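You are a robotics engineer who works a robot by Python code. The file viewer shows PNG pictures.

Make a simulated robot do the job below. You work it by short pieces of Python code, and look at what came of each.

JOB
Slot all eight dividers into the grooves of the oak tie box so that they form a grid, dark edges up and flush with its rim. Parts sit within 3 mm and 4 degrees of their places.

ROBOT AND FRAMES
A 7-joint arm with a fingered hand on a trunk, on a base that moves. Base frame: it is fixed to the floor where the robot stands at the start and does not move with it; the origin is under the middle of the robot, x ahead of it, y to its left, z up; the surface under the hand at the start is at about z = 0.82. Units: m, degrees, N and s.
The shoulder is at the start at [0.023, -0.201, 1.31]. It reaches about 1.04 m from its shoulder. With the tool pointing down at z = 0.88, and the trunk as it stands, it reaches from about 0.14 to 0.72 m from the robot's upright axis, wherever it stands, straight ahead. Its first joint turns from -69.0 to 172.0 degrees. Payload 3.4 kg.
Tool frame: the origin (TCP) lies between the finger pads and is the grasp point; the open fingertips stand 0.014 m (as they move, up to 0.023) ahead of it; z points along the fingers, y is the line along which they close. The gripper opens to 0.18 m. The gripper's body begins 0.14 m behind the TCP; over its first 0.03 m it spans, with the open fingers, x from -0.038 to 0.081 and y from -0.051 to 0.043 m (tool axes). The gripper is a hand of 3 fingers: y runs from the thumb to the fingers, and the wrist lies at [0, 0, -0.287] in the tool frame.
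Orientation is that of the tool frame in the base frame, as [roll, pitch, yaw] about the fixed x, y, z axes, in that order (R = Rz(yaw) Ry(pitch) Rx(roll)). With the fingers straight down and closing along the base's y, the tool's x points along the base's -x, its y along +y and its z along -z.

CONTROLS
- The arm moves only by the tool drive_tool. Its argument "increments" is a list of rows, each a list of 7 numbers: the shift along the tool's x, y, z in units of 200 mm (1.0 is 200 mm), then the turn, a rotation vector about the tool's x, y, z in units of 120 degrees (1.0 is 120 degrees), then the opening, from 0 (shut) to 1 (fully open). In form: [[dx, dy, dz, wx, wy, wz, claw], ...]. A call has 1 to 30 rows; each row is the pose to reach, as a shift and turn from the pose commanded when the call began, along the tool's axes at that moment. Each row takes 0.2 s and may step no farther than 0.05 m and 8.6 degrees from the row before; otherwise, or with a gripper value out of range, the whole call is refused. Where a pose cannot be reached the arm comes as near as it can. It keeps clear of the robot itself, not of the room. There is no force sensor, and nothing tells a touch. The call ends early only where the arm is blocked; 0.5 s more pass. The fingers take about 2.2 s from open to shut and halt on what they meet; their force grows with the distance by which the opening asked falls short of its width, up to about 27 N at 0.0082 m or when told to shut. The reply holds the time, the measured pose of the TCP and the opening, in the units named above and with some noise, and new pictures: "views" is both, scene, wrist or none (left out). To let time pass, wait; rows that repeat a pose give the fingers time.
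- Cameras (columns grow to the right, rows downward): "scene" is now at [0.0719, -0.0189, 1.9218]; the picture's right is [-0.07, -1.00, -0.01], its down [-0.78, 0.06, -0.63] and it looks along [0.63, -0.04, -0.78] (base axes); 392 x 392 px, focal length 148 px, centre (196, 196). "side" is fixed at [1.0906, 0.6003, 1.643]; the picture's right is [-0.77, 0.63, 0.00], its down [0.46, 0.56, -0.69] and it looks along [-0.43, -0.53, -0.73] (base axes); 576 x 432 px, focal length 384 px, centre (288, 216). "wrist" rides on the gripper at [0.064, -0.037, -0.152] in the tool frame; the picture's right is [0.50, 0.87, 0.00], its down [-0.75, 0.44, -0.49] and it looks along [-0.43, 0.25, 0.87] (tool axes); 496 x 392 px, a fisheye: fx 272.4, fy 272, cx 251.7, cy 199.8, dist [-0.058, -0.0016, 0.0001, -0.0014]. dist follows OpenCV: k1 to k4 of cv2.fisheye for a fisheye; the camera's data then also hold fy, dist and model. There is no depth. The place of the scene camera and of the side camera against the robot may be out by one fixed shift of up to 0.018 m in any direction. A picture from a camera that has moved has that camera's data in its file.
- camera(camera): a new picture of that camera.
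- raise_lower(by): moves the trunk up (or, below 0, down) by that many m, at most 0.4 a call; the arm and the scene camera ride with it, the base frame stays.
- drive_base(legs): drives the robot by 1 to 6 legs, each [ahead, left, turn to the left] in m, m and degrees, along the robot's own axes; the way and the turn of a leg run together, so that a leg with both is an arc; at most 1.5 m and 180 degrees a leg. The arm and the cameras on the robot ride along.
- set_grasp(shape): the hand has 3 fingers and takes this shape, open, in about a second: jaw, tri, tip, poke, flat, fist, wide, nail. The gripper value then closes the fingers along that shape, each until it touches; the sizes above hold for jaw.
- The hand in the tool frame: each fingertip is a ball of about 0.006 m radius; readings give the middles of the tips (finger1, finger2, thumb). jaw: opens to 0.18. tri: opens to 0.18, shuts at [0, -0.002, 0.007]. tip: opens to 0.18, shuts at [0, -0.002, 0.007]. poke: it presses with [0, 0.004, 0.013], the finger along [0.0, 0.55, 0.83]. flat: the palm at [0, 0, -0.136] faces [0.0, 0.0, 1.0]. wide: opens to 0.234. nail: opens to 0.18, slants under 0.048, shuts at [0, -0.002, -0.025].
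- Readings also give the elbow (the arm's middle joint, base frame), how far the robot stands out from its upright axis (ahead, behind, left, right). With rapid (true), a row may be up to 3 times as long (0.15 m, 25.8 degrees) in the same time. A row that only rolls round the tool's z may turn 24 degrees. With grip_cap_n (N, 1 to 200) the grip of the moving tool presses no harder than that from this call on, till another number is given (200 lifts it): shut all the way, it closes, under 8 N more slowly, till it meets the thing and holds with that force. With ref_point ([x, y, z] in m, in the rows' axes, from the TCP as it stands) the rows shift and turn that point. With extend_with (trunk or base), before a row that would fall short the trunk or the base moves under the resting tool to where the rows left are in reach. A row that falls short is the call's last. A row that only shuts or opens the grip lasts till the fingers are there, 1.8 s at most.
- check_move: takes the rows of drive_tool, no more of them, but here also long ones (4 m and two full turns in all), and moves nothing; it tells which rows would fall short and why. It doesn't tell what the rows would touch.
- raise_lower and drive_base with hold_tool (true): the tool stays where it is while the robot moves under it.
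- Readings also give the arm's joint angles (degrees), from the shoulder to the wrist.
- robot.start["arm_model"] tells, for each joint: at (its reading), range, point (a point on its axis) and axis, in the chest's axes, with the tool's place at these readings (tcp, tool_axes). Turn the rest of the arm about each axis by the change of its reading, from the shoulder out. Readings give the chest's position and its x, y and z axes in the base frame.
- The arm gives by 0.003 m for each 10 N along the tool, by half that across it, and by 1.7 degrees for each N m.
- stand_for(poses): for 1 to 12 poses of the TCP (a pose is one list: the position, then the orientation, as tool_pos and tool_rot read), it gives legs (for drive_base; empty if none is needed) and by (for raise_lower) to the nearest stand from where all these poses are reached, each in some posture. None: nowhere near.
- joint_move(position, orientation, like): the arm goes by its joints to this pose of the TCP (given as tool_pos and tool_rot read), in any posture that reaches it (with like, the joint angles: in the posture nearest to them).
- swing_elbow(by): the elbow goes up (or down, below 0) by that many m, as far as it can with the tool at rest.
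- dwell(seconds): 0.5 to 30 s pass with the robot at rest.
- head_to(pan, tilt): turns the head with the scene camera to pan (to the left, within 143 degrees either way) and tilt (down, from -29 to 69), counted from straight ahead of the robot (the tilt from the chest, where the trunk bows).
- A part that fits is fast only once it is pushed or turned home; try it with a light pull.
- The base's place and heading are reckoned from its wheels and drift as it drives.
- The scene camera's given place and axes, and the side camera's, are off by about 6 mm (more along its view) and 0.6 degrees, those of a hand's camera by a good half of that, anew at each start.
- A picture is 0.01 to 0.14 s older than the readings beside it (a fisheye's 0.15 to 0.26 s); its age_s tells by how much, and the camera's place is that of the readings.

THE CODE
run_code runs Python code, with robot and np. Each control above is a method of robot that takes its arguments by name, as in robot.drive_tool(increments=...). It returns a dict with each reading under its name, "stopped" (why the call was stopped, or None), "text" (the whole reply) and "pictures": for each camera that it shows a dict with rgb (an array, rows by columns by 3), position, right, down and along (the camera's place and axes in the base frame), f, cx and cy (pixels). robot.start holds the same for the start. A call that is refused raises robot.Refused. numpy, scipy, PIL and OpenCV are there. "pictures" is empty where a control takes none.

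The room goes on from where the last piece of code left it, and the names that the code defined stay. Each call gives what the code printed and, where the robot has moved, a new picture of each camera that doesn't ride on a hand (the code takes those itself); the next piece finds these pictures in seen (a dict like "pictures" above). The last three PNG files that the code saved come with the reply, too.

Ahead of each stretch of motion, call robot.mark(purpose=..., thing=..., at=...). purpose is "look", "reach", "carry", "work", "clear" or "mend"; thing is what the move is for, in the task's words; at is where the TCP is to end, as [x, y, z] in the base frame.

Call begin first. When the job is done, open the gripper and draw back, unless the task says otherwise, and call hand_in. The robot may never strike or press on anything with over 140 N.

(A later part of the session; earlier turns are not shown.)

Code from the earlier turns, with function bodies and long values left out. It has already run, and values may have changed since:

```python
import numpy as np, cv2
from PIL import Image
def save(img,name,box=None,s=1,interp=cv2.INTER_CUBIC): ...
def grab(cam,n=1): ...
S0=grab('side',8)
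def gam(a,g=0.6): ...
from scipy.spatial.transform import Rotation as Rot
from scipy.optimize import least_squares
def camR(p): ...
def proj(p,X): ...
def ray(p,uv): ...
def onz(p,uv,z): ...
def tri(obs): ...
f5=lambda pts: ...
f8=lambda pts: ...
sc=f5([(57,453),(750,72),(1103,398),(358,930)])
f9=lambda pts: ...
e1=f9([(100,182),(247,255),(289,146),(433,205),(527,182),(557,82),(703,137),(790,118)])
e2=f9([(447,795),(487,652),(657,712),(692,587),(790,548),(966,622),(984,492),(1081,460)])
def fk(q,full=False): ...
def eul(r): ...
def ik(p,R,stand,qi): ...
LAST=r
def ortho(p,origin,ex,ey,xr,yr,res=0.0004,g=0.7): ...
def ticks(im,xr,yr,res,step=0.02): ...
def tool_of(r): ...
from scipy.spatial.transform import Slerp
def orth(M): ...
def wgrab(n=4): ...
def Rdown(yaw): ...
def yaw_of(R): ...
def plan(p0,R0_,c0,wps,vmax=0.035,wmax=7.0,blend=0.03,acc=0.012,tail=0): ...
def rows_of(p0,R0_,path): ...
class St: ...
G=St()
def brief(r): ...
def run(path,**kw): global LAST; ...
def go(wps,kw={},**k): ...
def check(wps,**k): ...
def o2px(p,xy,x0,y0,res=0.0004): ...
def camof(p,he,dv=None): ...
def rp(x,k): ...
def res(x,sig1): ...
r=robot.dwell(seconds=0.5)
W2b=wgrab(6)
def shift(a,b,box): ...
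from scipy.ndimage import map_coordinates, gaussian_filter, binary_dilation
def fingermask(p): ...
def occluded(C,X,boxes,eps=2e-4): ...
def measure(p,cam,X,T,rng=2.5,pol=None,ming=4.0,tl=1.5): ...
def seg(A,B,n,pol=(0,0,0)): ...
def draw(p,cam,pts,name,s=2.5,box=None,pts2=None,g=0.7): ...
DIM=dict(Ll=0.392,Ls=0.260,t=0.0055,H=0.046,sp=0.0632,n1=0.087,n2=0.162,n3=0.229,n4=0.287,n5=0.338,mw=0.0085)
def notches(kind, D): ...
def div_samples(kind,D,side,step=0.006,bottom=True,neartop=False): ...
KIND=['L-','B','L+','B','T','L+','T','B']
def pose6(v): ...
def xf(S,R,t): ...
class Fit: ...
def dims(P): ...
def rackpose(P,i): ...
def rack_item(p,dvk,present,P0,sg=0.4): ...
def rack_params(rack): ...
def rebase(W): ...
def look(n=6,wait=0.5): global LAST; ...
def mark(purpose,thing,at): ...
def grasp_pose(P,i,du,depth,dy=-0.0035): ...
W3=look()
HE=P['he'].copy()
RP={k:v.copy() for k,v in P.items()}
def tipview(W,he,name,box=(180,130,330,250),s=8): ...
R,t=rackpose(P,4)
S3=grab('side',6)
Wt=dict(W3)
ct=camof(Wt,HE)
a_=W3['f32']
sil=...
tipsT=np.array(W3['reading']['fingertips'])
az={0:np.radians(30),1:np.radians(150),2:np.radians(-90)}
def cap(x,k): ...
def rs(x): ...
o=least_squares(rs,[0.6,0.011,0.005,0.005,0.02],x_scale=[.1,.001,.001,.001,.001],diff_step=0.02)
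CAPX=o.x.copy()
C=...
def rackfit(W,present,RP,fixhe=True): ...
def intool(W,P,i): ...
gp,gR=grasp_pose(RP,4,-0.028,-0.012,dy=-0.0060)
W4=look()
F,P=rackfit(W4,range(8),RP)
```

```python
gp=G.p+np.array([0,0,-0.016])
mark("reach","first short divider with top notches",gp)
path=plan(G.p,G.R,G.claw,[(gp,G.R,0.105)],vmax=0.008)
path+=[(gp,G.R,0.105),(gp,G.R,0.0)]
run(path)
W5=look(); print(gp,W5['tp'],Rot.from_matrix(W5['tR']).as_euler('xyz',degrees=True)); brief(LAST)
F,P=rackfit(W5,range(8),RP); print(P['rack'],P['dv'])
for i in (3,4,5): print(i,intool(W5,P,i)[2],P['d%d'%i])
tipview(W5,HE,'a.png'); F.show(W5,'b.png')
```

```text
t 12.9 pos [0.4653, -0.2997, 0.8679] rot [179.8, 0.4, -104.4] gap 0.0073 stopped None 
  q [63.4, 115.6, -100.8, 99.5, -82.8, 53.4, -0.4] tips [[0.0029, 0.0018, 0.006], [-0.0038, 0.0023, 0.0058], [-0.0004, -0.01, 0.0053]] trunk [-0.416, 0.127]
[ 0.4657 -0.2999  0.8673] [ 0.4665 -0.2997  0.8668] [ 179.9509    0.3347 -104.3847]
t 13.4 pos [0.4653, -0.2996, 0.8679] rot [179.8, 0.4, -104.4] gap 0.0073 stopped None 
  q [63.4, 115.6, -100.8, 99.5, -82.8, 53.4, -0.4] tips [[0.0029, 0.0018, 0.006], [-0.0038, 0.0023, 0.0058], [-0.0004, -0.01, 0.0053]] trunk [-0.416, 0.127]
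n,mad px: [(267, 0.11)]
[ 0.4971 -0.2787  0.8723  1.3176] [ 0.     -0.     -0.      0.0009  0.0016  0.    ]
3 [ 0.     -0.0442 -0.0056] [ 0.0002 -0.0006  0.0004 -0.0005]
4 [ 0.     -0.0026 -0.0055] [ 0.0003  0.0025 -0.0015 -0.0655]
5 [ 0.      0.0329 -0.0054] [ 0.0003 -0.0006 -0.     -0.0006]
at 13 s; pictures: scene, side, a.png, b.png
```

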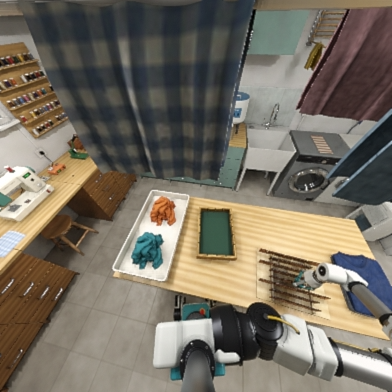

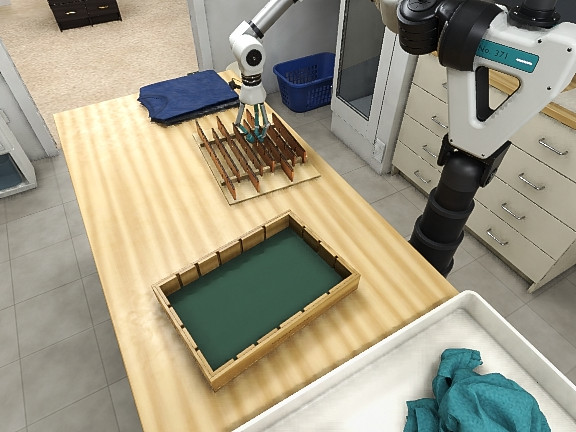

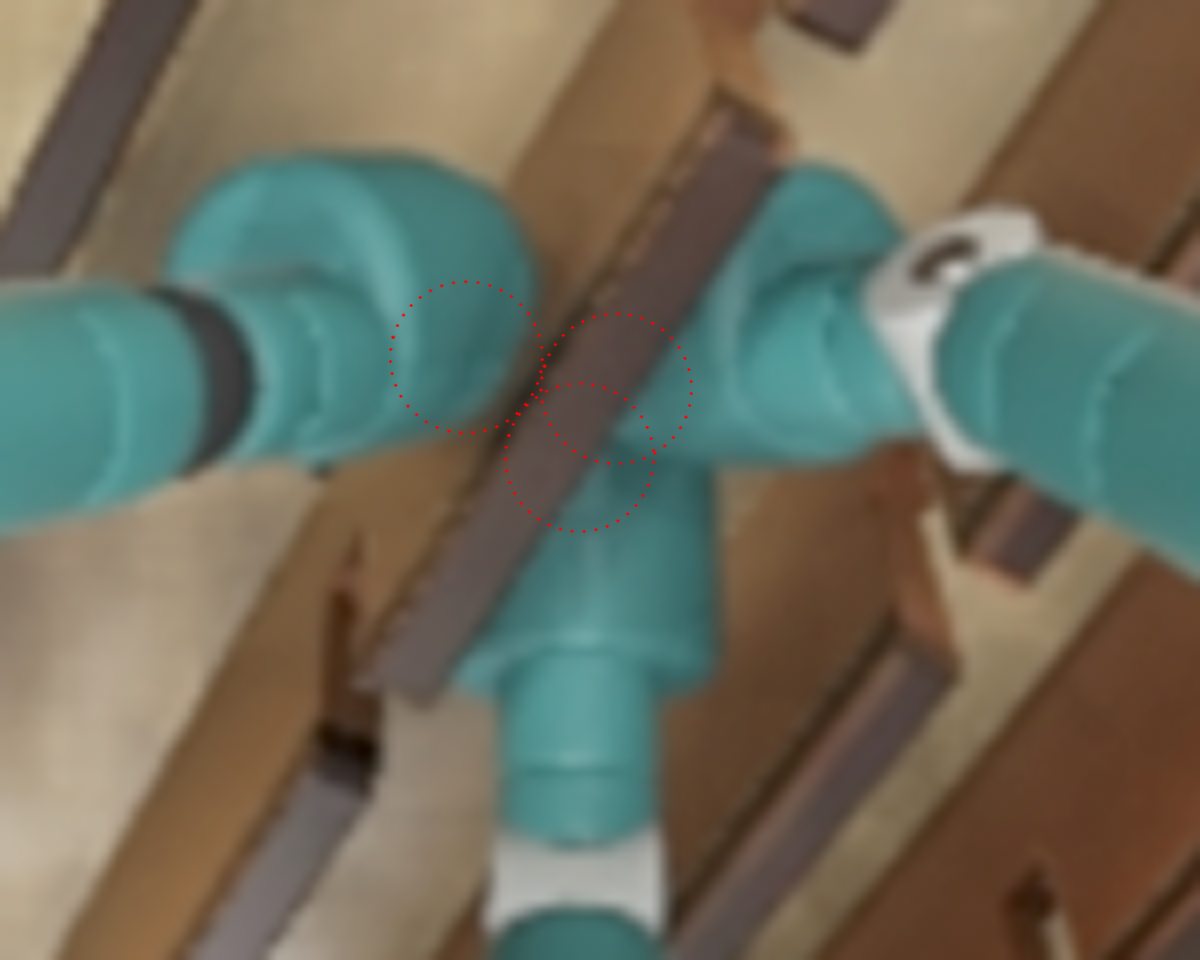

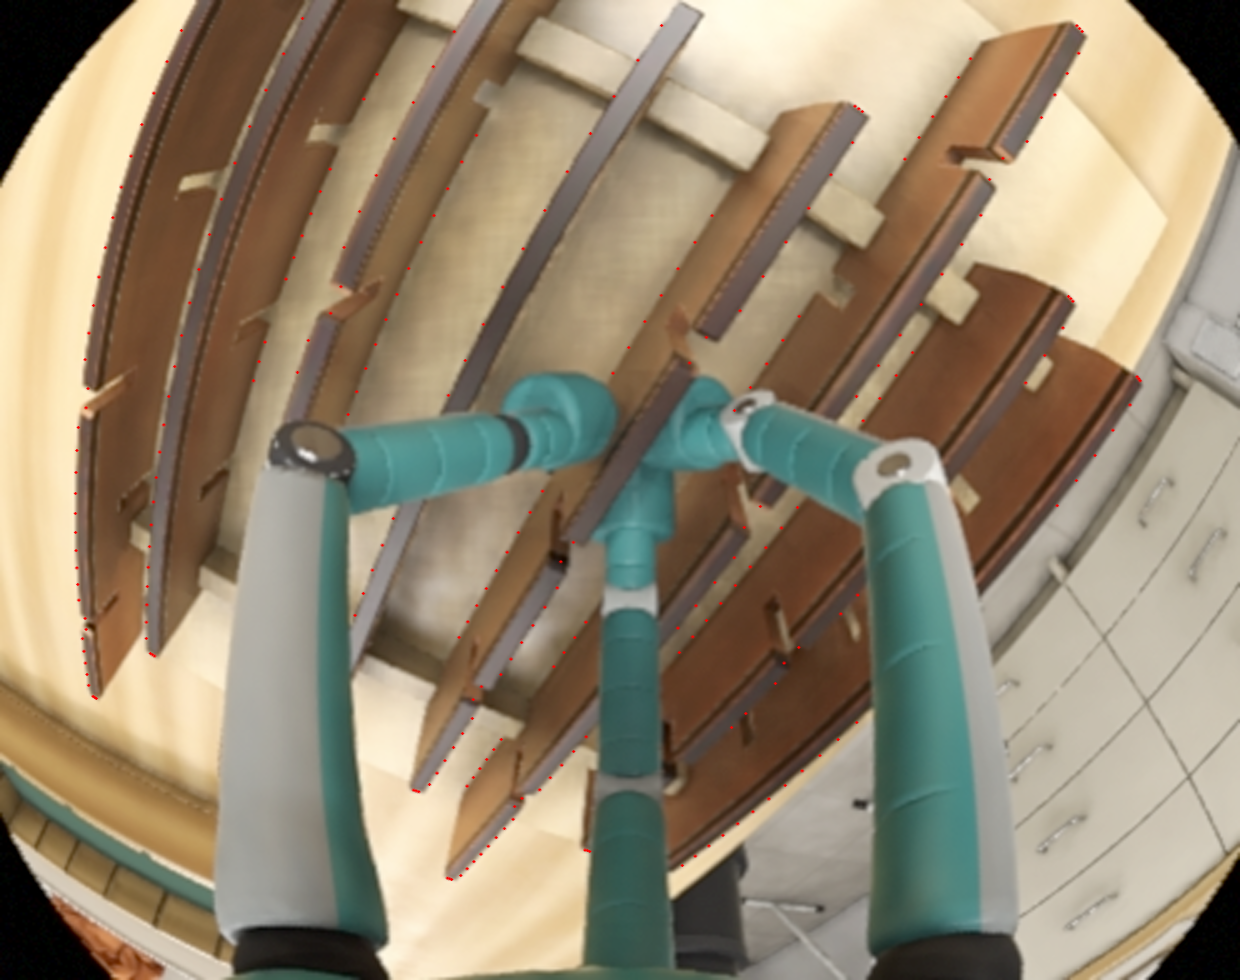

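```python
gp=G.p+np.array([0,0,0.075])
mark("carry","first short divider with top notches",gp)
go([(G.p+np.array([0,0,0.02]),G.R,0.0,0.008),(gp,G.R,0.0,0.02)])
W6=look(); print(gp,W6['tp'],Rot.from_matrix(W6['tR']).as_euler('xyz',degrees=True)); brief(LAST)
RFLIP=np.diag([-1.,1,-1])
def heldpose(P,key='held'):
    v=P[key]; return Rot.from_euler('xyz',v[3:6]).as_matrix()@RFLIP,v[:3]
def toolcam(p,he):
    q=dict(p); q['tR']=np.eye(3); q['tp']=np.zeros(3); return camof(q,he)
def held_item(p,kind,key='held',sg=0.3,flip=False):
    return (p,lambda P: toolcam(p,P['he']),lambda P: xf(div_samples(kind,dims(P),-1,0.005),*heldpose(P,key)),None,sg)
par={'he':(HE,1e-6),'held':([-0.0276,-0.0026,-0.0055,0.03,0,0],[.003,.003,.003,.1,.05,.05])}
F=Fit(par,[held_item(W6,'T')]); P=F.solve(rngs=(6,4,2.5,1.5,1.5)); print(P['held'][:3],np.degrees(P['held'][3:]),F.sd['held'])
F.show(W6,'a.png')
```

```text
t 15.3 pos [0.466, -0.2985, 0.9442] rot [179.8, 0.4, -104.4] gap 0.0077 stopped None 
  q [62.3, 121.7, -89.9, 103.5, -80.4, 63.3, -1.3] tips [[0.0029, 0.0018, 0.006], [-0.0038, 0.0023, 0.0058], [-0.0004, -0.01, 0.0053]] trunk [-0.416, 0.127]
[ 0.4657 -0.2999  0.9423] [ 0.4663 -0.2999  0.9423] [ 179.8692    0.2998 -104.3629]
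t 15.8 pos [0.466, -0.2988, 0.9442] rot [179.8, 0.4, -104.4] gap 0.0077 stopped None 
  q [62.3, 121.7, -90.0, 103.4, -80.4, 63.3, -1.3] tips [[0.0029, 0.0018, 0.006], [-0.0038, 0.0023, 0.0058], [-0.0004, -0.01, 0.0053]] trunk [-0.416, 0.127]
n,mad px: [(93, 0.15)]
[-0.0292 -0.0015 -0.0048] [5.5756 2.7346 0.163 ] [0.0001 0.0001 0.0002 0.0013 0.0019 0.0006]
at 16 s; pictures: scene, side, a.png
```

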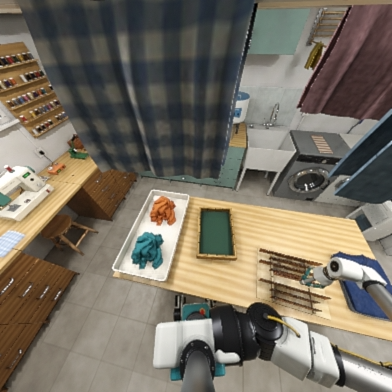

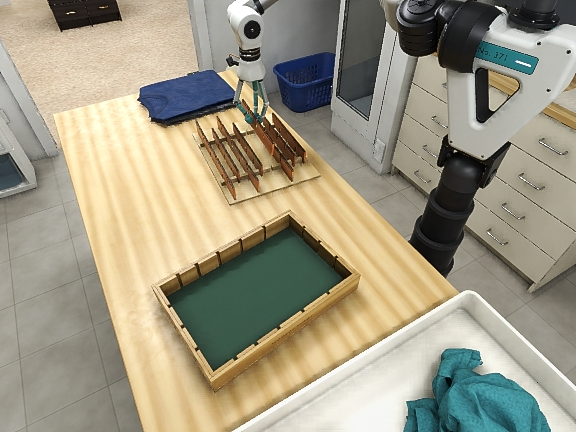

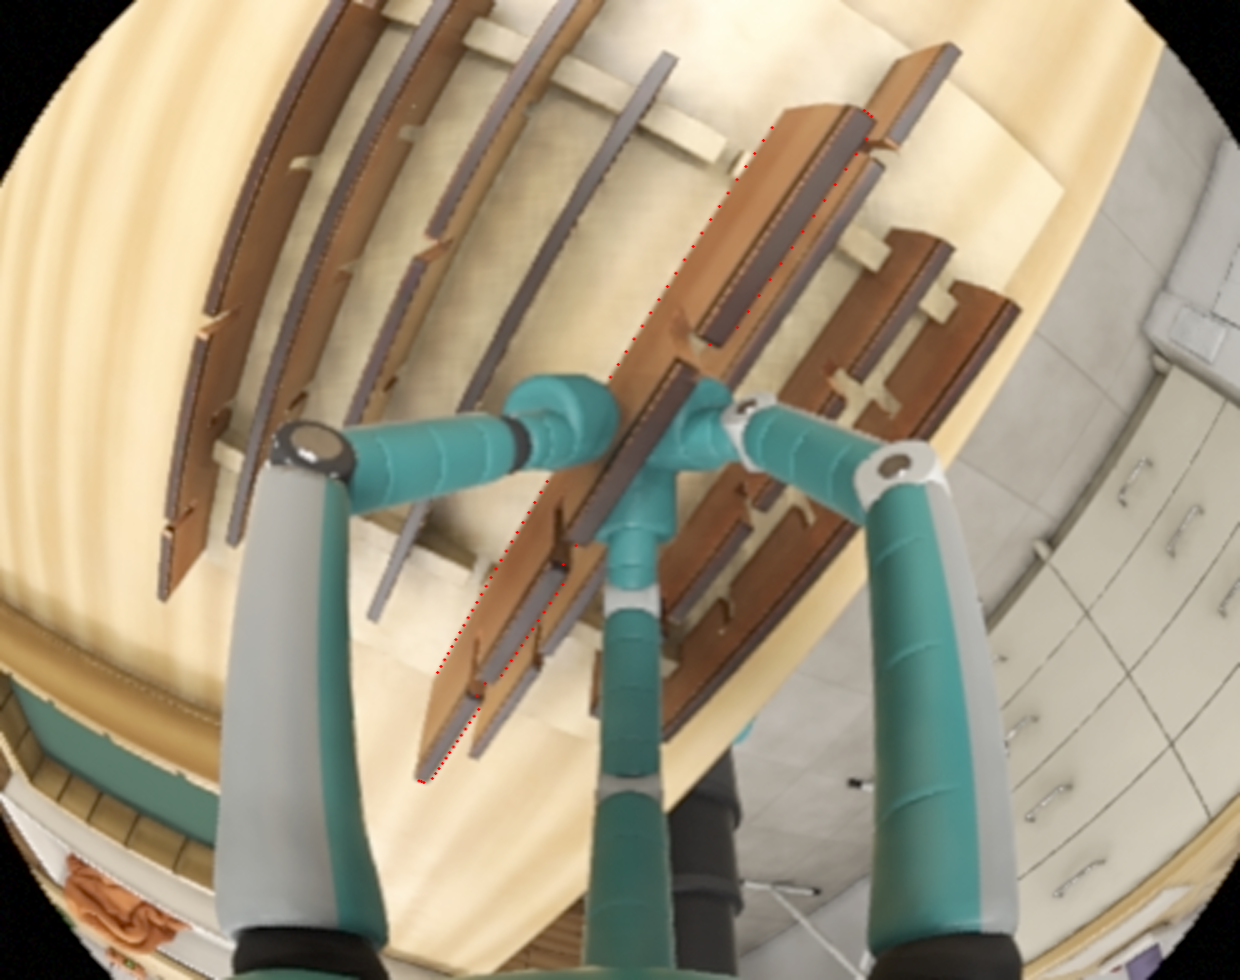

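```python
HELD=P['held'].copy()
S0['f32']=S0['rgb'].astype(np.float32)
def sidecam(p,v):
    q=dict(p); q['position']=p['position']+v[:3]; R=(Rot.from_rotvec(v[3:]).as_matrix()@orth(camR(p)).T).T; q['right'],q['down'],q['along']=R; return q
pts=[];uvs=[]
for i in range(8):
    R,t=rackpose(RP,i); L=notches(KIND[i],DIM)[0]
    pts+=[t-R[:,0]*L/2,t+R[:,0]*L/2]; uvs+=[e1[i]-.45,e2[i]-.45]
tipsW=np.array(W3['reading']['fingertips'])
pts=np.array(pts);uvs=np.array(uvs)
o=least_squares(lambda v: np.r_[(proj(sidecam(S0,v),pts)-uvs).ravel()/0.6,v[:3]/0.014,v[3:]/0.008],np.zeros(6)); print(o.x,o.fun[:32].std()); SV=o.x
cs=sidecam(S0,SV)
print('board',onz(cs,f9([(403,945),(1222,686)])-.45,0.82))
for z in (0.875,0.88):
    X=onz(cs,sc-.4,z); print(X,np.linalg.norm(X-np.roll(X,1,0),axis=1),X.mean(0))
    g1=onz(cs,f5([(187,397),(281,346),(386,289),(500,226),(617,160)])-.4,z); g2=onz(cs,f5([(475,818),(580,744),(692,666),(815,580),(942,490)])-.4,z)
    print((g1+g2)/2,np.linalg.norm(g1-g2,axis=1),np.degrees(np.arctan2(*(g2-g1)[:,1::-1].T)))
print(onz(cs,f5([(375,985),(1088,470)])-.4,0.82))
```

```text
[ 0.0039  0.0263 -0.0018 -0.0018 -0.     -0.0111] 0.7884952830117984
board [[ 0.7028 -0.1178  0.82  ]
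 [ 0.401  -0.0373  0.82  ]]
[[1.0202 0.0367 0.875 ]
 [0.6102 0.055  0.875 ]
 [0.6217 0.3312 0.875 ]
 [1.0298 0.3147 0.875 ]] [0.2781 0.4104 0.2764 0.4085] [0.8205 0.1844 0.875 ]
[[0.9637 0.1775 0.875 ]
 [0.9128 0.18   0.875 ]
 [0.8545 0.183  0.875 ]
 [0.7867 0.1861 0.875 ]
 [0.7117 0.1889 0.875 ]] [0.2597 0.259  0.2586 0.2586 0.2589] [87.479  87.7833 87.6032 87.642  87.9288]
[[1.0207 0.0406 0.88  ]
 [0.6133 0.0587 0.88  ]
 [0.6247 0.3331 0.88  ]
 [1.0302 0.3167 0.88  ]] [0.2763 0.4077 0.2746 0.4058] [0.8222 0.1873 0.88  ]
[[0.9645 0.1804 0.88  ]
 [0.914  0.1829 0.88  ]
 [0.856  0.1859 0.88  ]
 [0.7887 0.189  0.88  ]
 [0.7142 0.1918 0.88  ]] [0.258  0.2573 0.2569 0.2569 0.2572] [87.479  87.7833 87.6032 87.642  87.9288]
[[1.0317 0.3157 0.82  ]
 [0.6255 0.3347 0.82  ]]
at 16 s; pictures: none, as the robot has not moved
```

```python
def Rz(d): return Rot.from_euler('z',d,degrees=True).as_matrix()
def tool_for(Rd,td,held):
    Rh,th=heldpose({'held':held}); Rt=Rd@Rh.T; return td-Rt@th,Rt
gp,gR=tool_for(Rz(87.7),np.array([0.913,0.181,0.958]),HELD); print(gp,Rot.from_matrix(gR).as_euler('xyz',degrees=True))
mid=G.p+(gp-G.p)*0.25; mid[2]=0.968
Rm=Slerp([0,1],Rot.from_matrix([G.R,gR]))(0.25).as_matrix()
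wps=[(mid,Rm,0.0),(gp,gR,0.0)]
check(wps,vmax=0.04,acc=0.01,blend=0.06)
mark("carry","first short divider to the fourth grooves",gp)
go(wps,vmax=0.04,acc=0.01,blend=0.06)
W7=look(); print(gp,W7['tp'],Rot.from_matrix(W7['tR']).as_euler('xyz',degrees=True)); brief(LAST)
par={'he':(HE,1e-6),'held':(HELD,[.003,.003,.003,.1,.05,.05])}
F=Fit(par,[held_item(W7,'T')]); P=F.solve(rngs=(6,4,2.5,1.5,1.5)); print(P['held'][:3],np.degrees(P['held'][3:]),F.sd['held'])
F.show(W7,'a.png')
```

```text
[0.9098 0.1521 0.952 ] [174.4258   2.7375 -92.4035]
20 every row is in reach
fingertips at the last pose, as now bent (base frame): [[0.907, 0.15, 0.949], [0.907, 0.156, 0.95], [0.919, 0.153, 0.949]]
t 20.8 pos [0.9097, 0.1511, 0.9545] rot [174.6, 2.8, -92.4] gap 0.0076 stopped None 
  q [77.0, 32.5, -72.3, 53.7, -100.6, 94.7, 26.7] tips [[0.003, 0.0026, 0.0058], [-0.0025, 0.0031, 0.0057], [-0.0004, -0.01, 0.0053]] trunk [-0.416, 0.127]
[0.9098 0.1521 0.952 ] [0.9092 0.1505 0.9545] [174.6399   2.8642 -92.4525]
t 21.3 pos [0.9096, 0.151, 0.9545] rot [174.6, 2.8, -92.4] gap 0.0076 stopped None 
  q [77.0, 32.5, -72.3, 53.7, -100.6, 94.7, 26.6] tips [[0.003, 0.0026, 0.0058], [-0.0025, 0.0031, 0.0057], [-0.0004, -0.01, 0.0053]] trunk [-0.416, 0.127]
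n,mad px: [(87, 0.24)]
[-0.0287 -0.0016 -0.0055] [6.5445 1.6733 0.7398] [0.0001 0.0001 0.0002 0.0018 0.0021 0.0007]
at 21 s; pictures: scene, side, a.png
```

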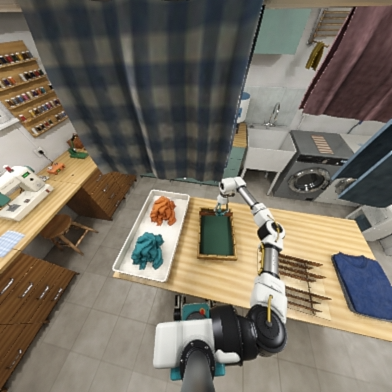

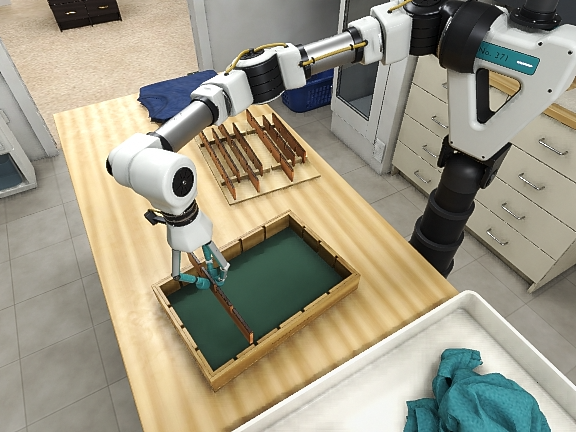

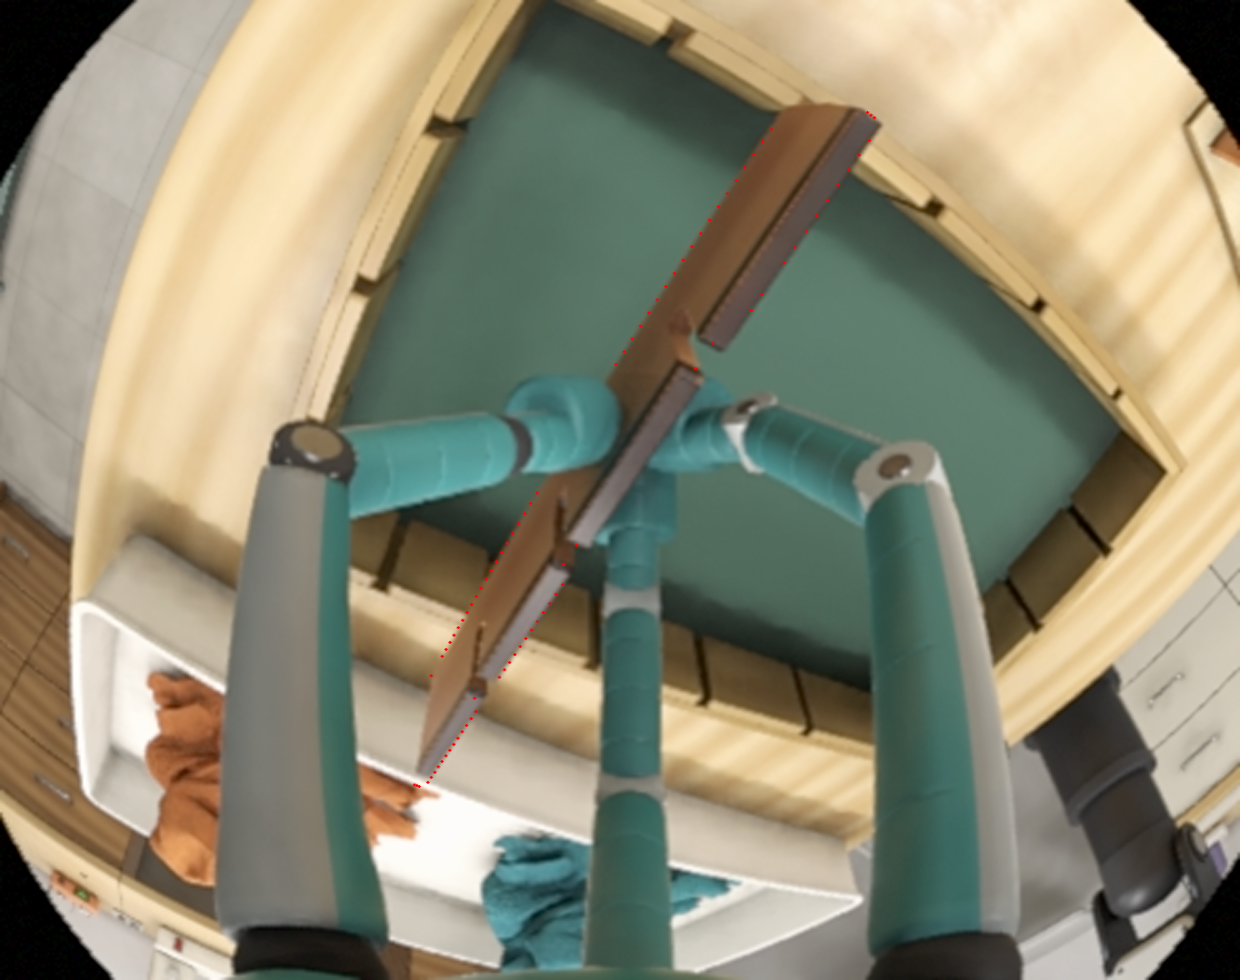

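```python
def score(p,cam,S):
    uv,n,b,ok=measure(p,cam,S[:,:3],S[:,3:6],1.0,None,3.0); d=np.abs(((uv-proj(cam,S[:,:3]))*n).sum(1))
    w=np.where(S[:,9]==2,5,np.where(S[:,9]==3,3,1))
    return (w*ok*np.exp(-(d/0.4)**2)*np.minimum(b/15,1)).sum()
def heldfit(W,kind,h0,dps=(0,1.5,3,5,-1.5,-3),drs=(0,),verbose=True):
    best=None
    for dp in dps:
      for dr in drs:
        h=np.array(h0,float); Rr=Rot.from_euler('xyz',[dr,dp,0],degrees=True); c=np.array([0,-0.003,0.007])
        h[:3]=c+Rr.apply(h[:3]-c); h[3:]=(Rr*Rot.from_euler('xyz',h[3:])).as_euler('xyz')
        F=Fit({'he':(HE,1e-6),'held':(h,[.003,.003,.003,.1,.05,.05])},[held_item(W,kind)]); P=F.solve(rngs=(4,2.5,1.5,1.5),verbose=False)
        s=score(W,toolcam(W,HE),F.items[0][2](P))
        if best is None or s>best[0]: best=(s,F,P)
    s,F,P=best
    if verbose: print('held',P['held'][:3]*1000,np.degrees(P['held'][3:]),'score %.0f'%s,'n',F.M[0][2].sum(),'mad %.2f'%(1.48*np.median(np.abs(F.res[0][F.M[0][2]]))))
    return F,P['held'].copy()
F,h6=heldfit(W6,'T',HELD); F,h7=heldfit(W7,'T',HELD); F.show(W7,'a.png')
cam=camof(W7,HE); B0=np.array([0.821,0.185,0.878]); ex=Rz(-2.3)[:,0]; ey=Rz(-2.3)[:,1]
xr=(-0.23,0.23); yr=(-0.16,0.16)
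Image.fromarray(ticks(ortho(cam,B0,ex,-ey,xr,yr),xr,yr,0.0004)).save('b.png')
save(gam(W7['rgb'],0.7),'c.png',(130,0,400,130),5)
```

```text
held [-29.2185  -1.5232  -4.8231] [5.5764 2.7347 0.1629] score 106 n 93 mad 0.15
held [-29.0413  -0.9451  -3.5802] [7.0019 3.2061 0.4526] score 74 n 88 mad 0.25
at 21 s; pictures: a.png, b.png, c.png
```

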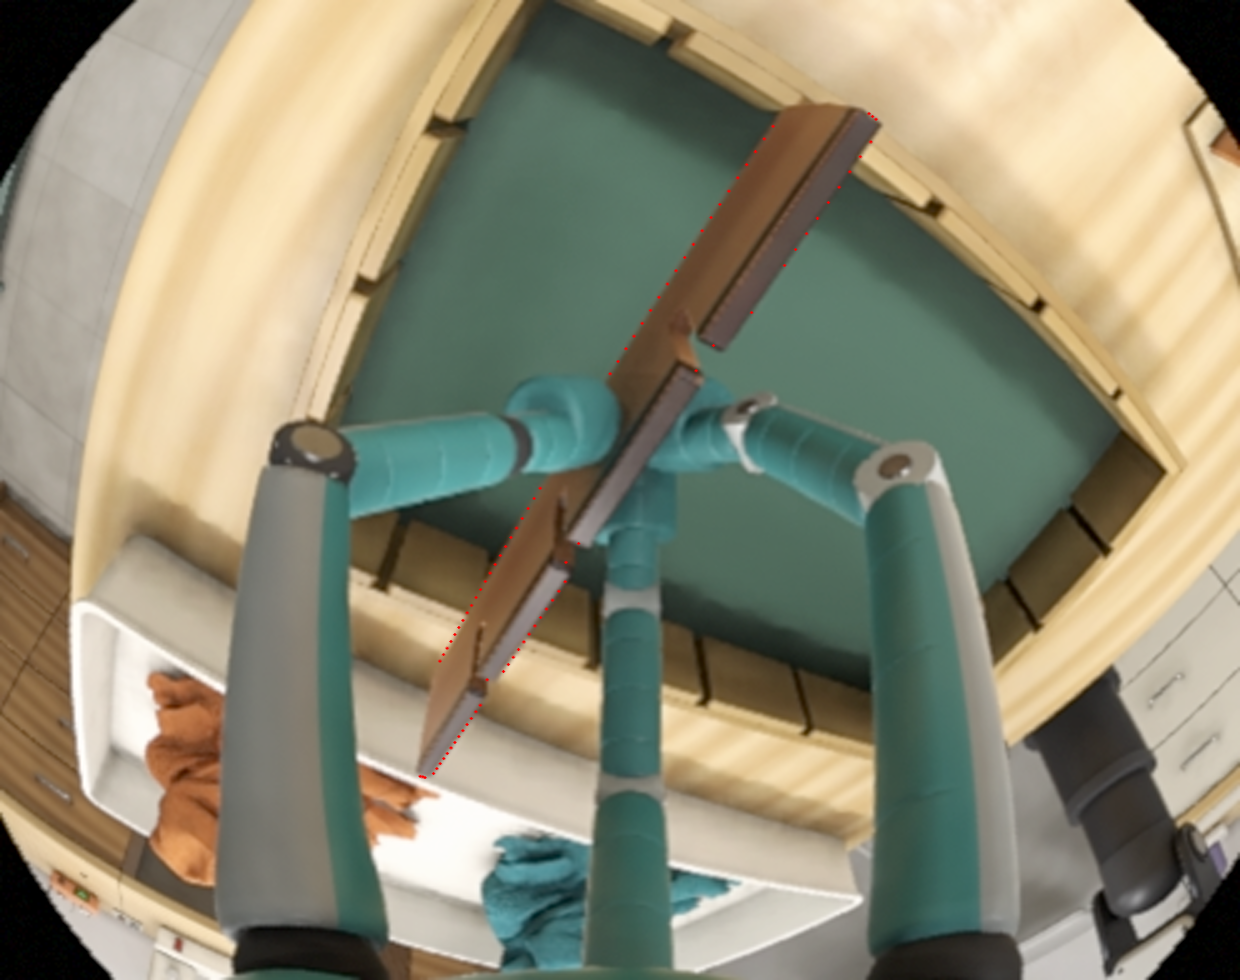

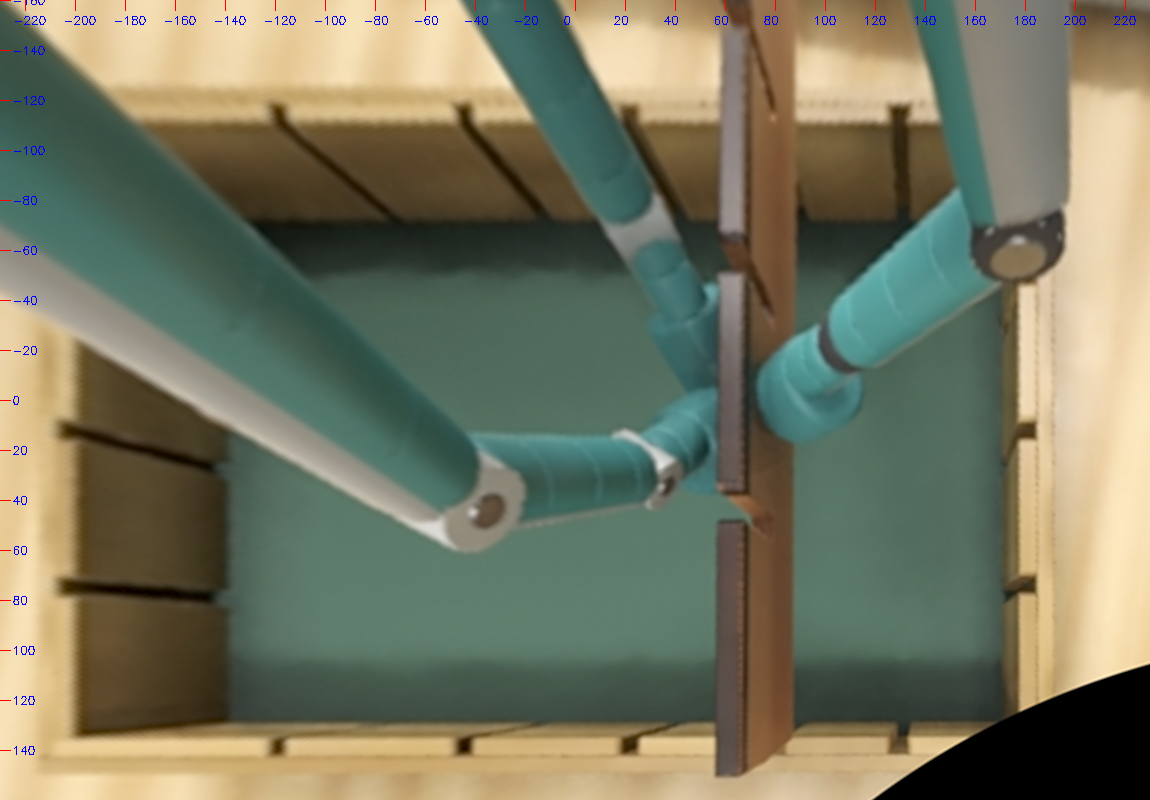

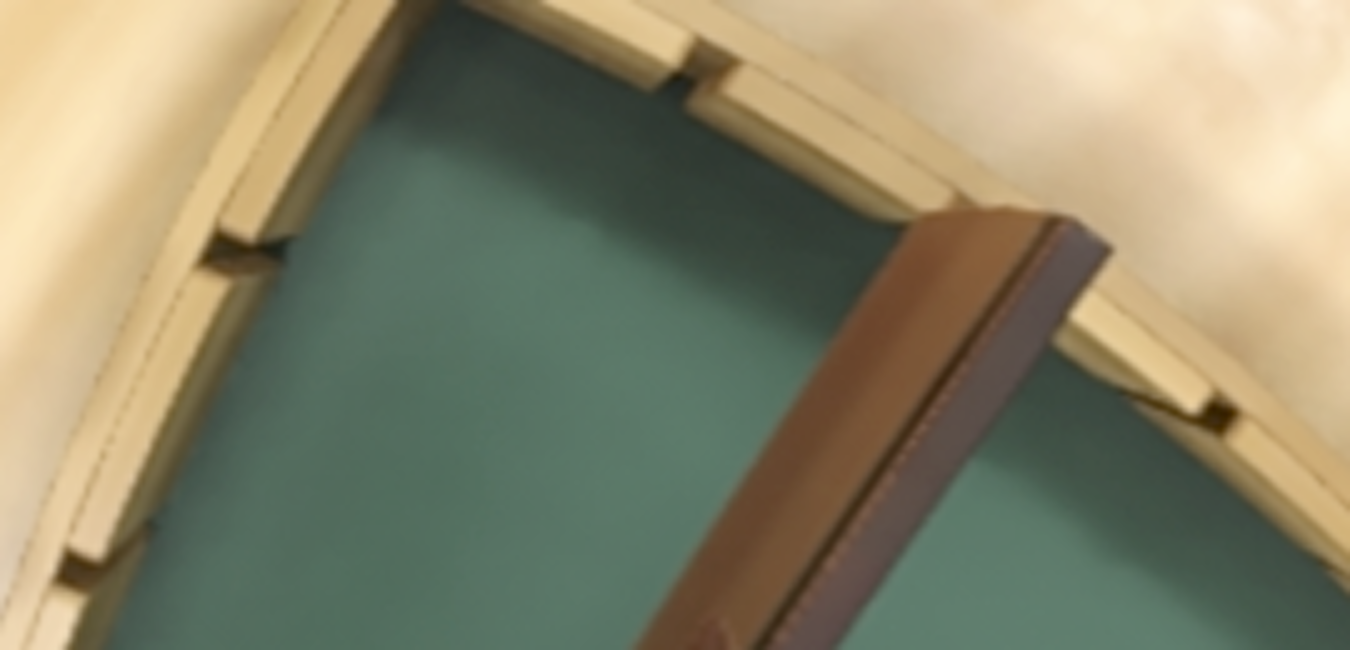

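```python
MASKC=fingermask(W6)
_m=np.zeros(MASKC.shape,np.uint8); cv2.fillPoly(_m,[np.array([(285,154),(312,154),(372,175),(372,215),(290,192)],np.int32)],1); MASKC=MASKC|(_m>0)
def setmask(W): W['mask']=MASKC.copy()
setmask(W7)
BD=dict(a=0.190,b=0.1245,gd=0.007,gw=0.0055,gm=0.007,Hb=0.050,wt=0.014,gs=0.063,g1=-0.1105,g2=-0.0345,g3=0.0325,g4=0.0905,g5=0.142)
def bdims(P):
    D=dict(BD)
    for k in D:
        if k in P: D[k]=P[k][0]
    return D
NSEG={}
def box_samples(D):
    out=[]; gx=[D['g%d'%i] for i in range(1,6)]; gy=[-D['gs'],0,D['gs']]
    def add(a,tag): out.append(np.c_[a,np.full(len(a),tag)])
    for ax,h,l,gs in ((0,D['b'],D['a'],gx),(1,D['a'],D['b'],gy)):
        for sg in (-1,1):
            def Pt(s,n,z): return [s,sg*n,z] if ax==0 else [sg*n,s,z]
            e=[-l]+gs+[l]; outw=np.array(Pt(0,1,0),float); alo=np.array(Pt(1,0,0),float); up=np.array([0,0,1.])
            for i in range(len(e)-1):
                add(seg(Pt(e[i]+.008,h,0),Pt(e[i+1]-.008,h,0),6,outw),10)
                add(seg(Pt(e[i]+.008,h,-D['Hb']),Pt(e[i+1]-.008,h,-D['Hb']),5),11)
            for g in gs:
                for s in (-1,1):
                    add(seg(Pt(g+s*D['gm']/2,h+.0025,0),Pt(g+s*D['gm']/2,h+D['gd']-.0025,0),2,alo*s),12)
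                    add(seg(Pt(g+s*D['gw']/2,h,-.012),Pt(g+s*D['gw']/2,h,-D['Hb']+.006),4,alo*s),13)
                add(seg(Pt(g-.001,h+D['gd'],0),Pt(g+.001,h+D['gd'],0),1,outw),14)
    return np.vstack(out)
def boxpose(P): v=P['box']; return Rot.from_euler('xyz',v[3:6]).as_matrix(),v[:3]
PLACED={}   # slot name -> kind
def slotpose(slot,D):
    if slot[0]=='s': return Rz(90),np.array([D['g'+slot[1]],0,0])
    return np.eye(3),np.array([0,(int(slot[1])-2)*D['gs'],0])
def box_item(p,dvk,held=None,sg=0.4,placed=()):
    cf=lambda P: camof(p,P['he'],P[dvk]); placed=list(placed)
    sf=lambda P: xf(box_samples(bdims(P)),*boxpose(P))
    def vf(P,cam,S):
        D=bdims(P); R,t=boxpose(P); X=(S[:,:3]-t)@R; C=(cam['position']-t)@R; a,b,w,H=D['a'],D['b'],D['wt'],D['Hb']
        walls=[([-a-w,b,-H],[a+w,b+w,0]),([-a-w,-b-w,-H],[a+w,-b,0]),([a,-b,-H],[a+w,b,0]),([-a-w,-b,-H],[-a,b,0])]
        ok=~occluded(C,X,walls)
        # inner faces seen too flat
        d=C-X; d/=np.linalg.norm(d,axis=1)[:,None]; onlong=np.abs(np.abs(X[:,1])-b)<1e-4
        cosf=np.where(onlong,-np.sign(X[:,1])*d[:,1],-np.sign(X[:,0])*d[:,0])
        ok&=~((S[:,9]==13)&(cosf<0.35)); ok&=~((S[:,9]==11)&(cosf<0.08)); ok&=~((S[:,9]==10)&(cosf>-0.01)&(cosf<0.2))
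        bx=[]
        for s in placed:
            Rs,ts=slotpose(s,D); e=np.array([.0055,b+.009,0]) if s[0]=='s' else np.array([a+.009,.0055,0])
            bx.append((ts-e-[0,0,H+.002],ts+e+[0,0,.002]))
        if bx: ok&=~occluded(C,X,bx)
        if held is not None:
            kind,hv=held; Rh,th=heldpose({'held':hv}); tR=Rot.from_rotvec(P[dvk][3:]).as_matrix()@p['tR']; tp=p['tp']+P[dvk][:3]
            Rw=tR@Rh; tw=tp+tR@th; L=notches(kind,DIM)[0]
            ok&=~occluded((cam['position']-tw)@Rw,(S[:,:3]-tw)@Rw,[([-L/2-.003,-.0055,-DIM['H']-.003],[L/2+.003,.0055,.002])])
        return ok
    return (p,cf,sf,vf,sg)
F,h7=heldfit(W7,'T',h7,dps=(0,))
c0=B0-0.0105*ex-0.012*ey
par={'he':(HE,1e-6),'dv':(np.zeros(6),1e-6),'box':(np.r_[c0,0,0,np.radians(-2.3)],[.01,.01,1e-5,.01,.01,.02])}
BD0=dict(a=0.1885,b=0.123,gd=0.007,gw=0.0055,gm=0.007,Hb=0.050,gs=0.0625,g1=-0.109,g2=-0.034,g3=0.032,g4=0.0895,g5=0.1405)
for k in BD0: par[k]=(BD0[k],0.002)
F=Fit(par,[box_item(W7,'dv',('T',h7))]); P=F.solve(rngs=(3,2.5,1.5,1.5))
for k in P: print(k,P[k],F.sd[k])
F.show(W7,'a.png')
```

```text
held [-28.9696  -0.9067  -3.5567] [7.0596 3.1109 0.4857] score 77 n 91 mad 0.24
n,mad px: [(178, 0.18)]
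he [-0.      0.0001 -0.0001  0.005   0.0056 -0.0004] [0. 0. 0. 0. 0. 0.]
dv [ 0. -0.  0.  0. -0. -0.] [0. 0. 0. 0. 0. 0.]
box [ 0.8096  0.1738  0.878  -0.0012  0.0028 -0.0391] [0.0003 0.0001 0.     0.0013 0.0012 0.0005]
a [0.1887] [0.0002]
b [0.1233] [0.0001]
gd [0.007] [0.0002]
gw [0.0065] [0.0003]
gm [0.0071] [0.0002]
Hb [0.0494] [0.0003]
gs [0.0622] [0.0002]
g1 [-0.1078] [0.0003]
g2 [-0.0335] [0.0003]
g3 [0.0327] [0.0003]
g4 [0.0895] [0.002]
g5 [0.1404] [0.0003]
at 21 s; pictures: a.png
```

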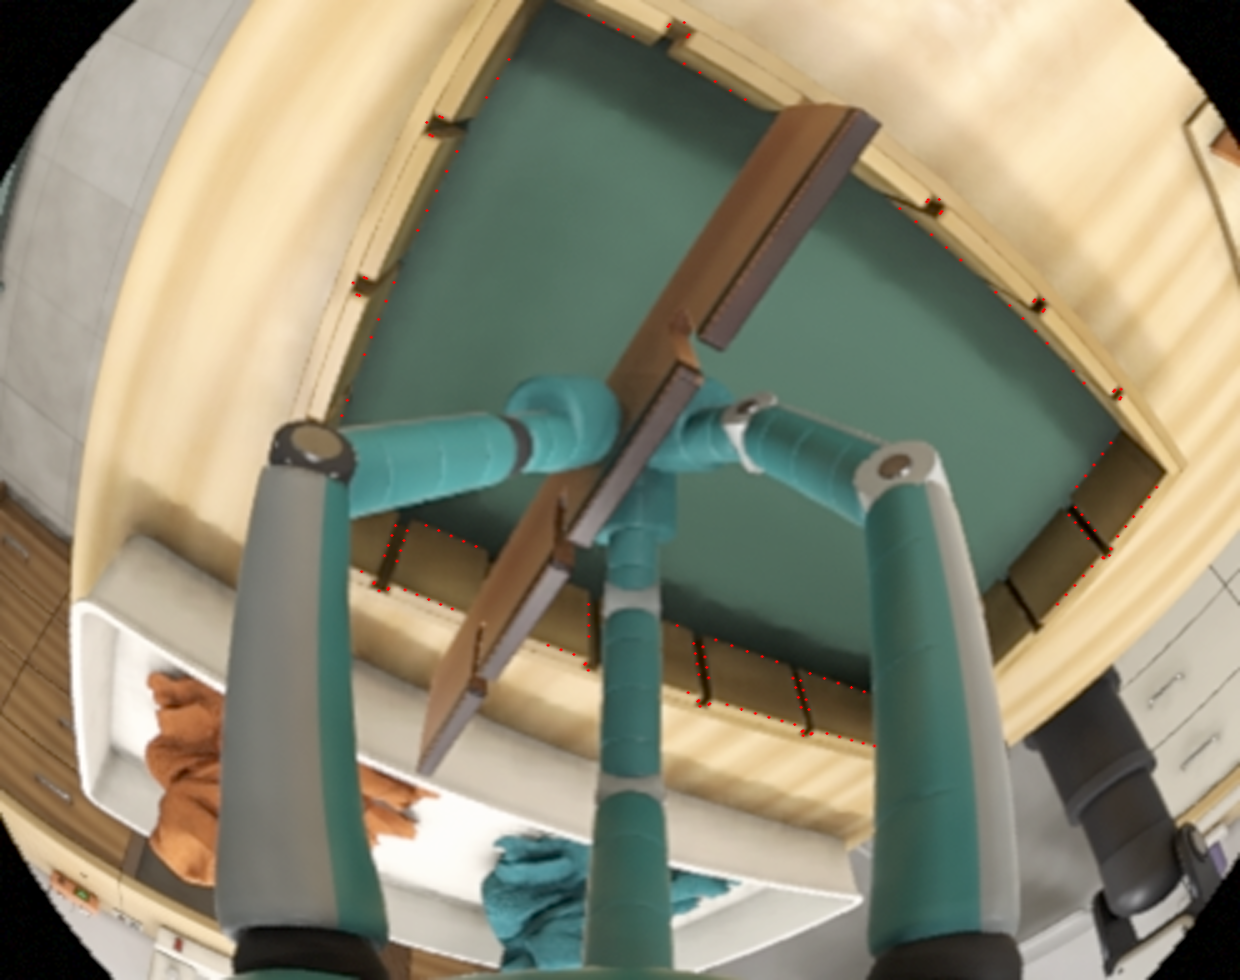

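```python
BP={k:v.copy() for k,v in P.items()}
for k in BD0: BD[k]=float(P[k][0])
ims=[]
for W,h in ((W6,h6),(W7,h7)):
    Rh,th=heldpose({'held':h}); ct=toolcam(W,HE)
    ims.append(ticks(ortho(ct,th-Rh[:,1]*0.003,Rh[:,0],-Rh[:,2],(-0.14,0.14),(-0.03,0.06),0.00022,0.6),(-0.14,0.14),(-0.03,0.06),0.00022,0.01))
    ims.append(ticks(ortho(ct,th,Rh[:,0],-Rh[:,1],(-0.14,0.14),(-0.012,0.022),0.00022,0.6),(-0.14,0.14),(-0.012,0.022),0.00022,0.01))
Image.fromarray(np.vstack(ims)).save('a.png')
import matplotlib; matplotlib.use('Agg'); import matplotlib.pyplot as plt
def prof(cam,A,u,v,ur,vr,res=0.0001):
    im=ortho(cam|{'rgb':cam['f32']},A,u,v,ur,vr,res,1.0) if False else None
    us=np.arange(*ur,0.0005); vs=np.arange(*vr,res); U,V=np.meshgrid(us,vs); uv=proj(cam,A+U.reshape(-1,1)*u+V.reshape(-1,1)*v)
    return vs*1000,np.stack([map_coordinates(cam['f32'][...,c],[uv[:,1],uv[:,0]],order=3).reshape(U.shape).mean(1) for c in range(3)],1)
fig,ax=plt.subplots(2,3,figsize=(15,8)); ax=ax.ravel()
R,t=rackpose(RP,3)
ax[0].plot(*prof(camof(W3,HE),t,R[:,0],R[:,1],(-0.09,-0.05),(-0.008,0.008))); ax[0].set_title('D3 top W3')
Rh,th=heldpose({'held':h7}); ax[1].plot(*prof(toolcam(W7,HE),th,Rh[:,0],Rh[:,1],(-0.115,-0.075),(-0.018,0.008))); ax[1].set_title('held')
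Rb,tb=boxpose(BP); cam=camof(W7,HE)
ax[2].plot(*prof(cam,tb+Rb@[BD['g5'],-BD['b'],0],Rb[:,1],Rb[:,0],(-0.005,-0.002),(-0.008,0.008))); ax[2].set_title('g5 mouth')
ax[3].plot(*prof(cam,tb+Rb@[BD['g5'],BD['b'],0],Rb[:,2],Rb[:,0],(-0.04,-0.012),(-0.008,0.008))); ax[3].set_title('g5 far wall')
ax[4].plot(*prof(cam,tb+Rb@[BD['g4'],-BD['b'],0],Rb[:,1],Rb[:,0],(-0.007,-0.005),(-0.008,0.008))); ax[4].set_title('g4 mouth')
ax[5].plot(*prof(cam,tb+Rb@[BD['g4'],BD['b'],0],Rb[:,2],Rb[:,0],(-0.048,-0.044),(-0.008,0.008))); ax[5].set_title('g4 far wall')
for a_ in ax: a_.grid()
plt.savefig('b.png',dpi=80)
Image.fromarray(np.hstack([ortho(cam,tb+Rb@q,Rb[:,0],-Rb[:,1],(-0.015,0.015),(-0.015,0.015),0.00008,0.7) for q in ([BD['g5'],-BD['b'],0],[BD['g4'],-BD['b'],0],[BD['a'],-BD['gs'],0])])).save('c.png')
```

```text
Traceback (most recent call last):
  File "code25", line 10, in <module>
    import matplotlib; matplotlib.use('Agg'); import matplotlib.pyplot as plt
    ^^^^^^^^^^^^^^^^^
ModuleNotFoundError: No module named 'matplotlib'
at 21 s; pictures: a.png
```

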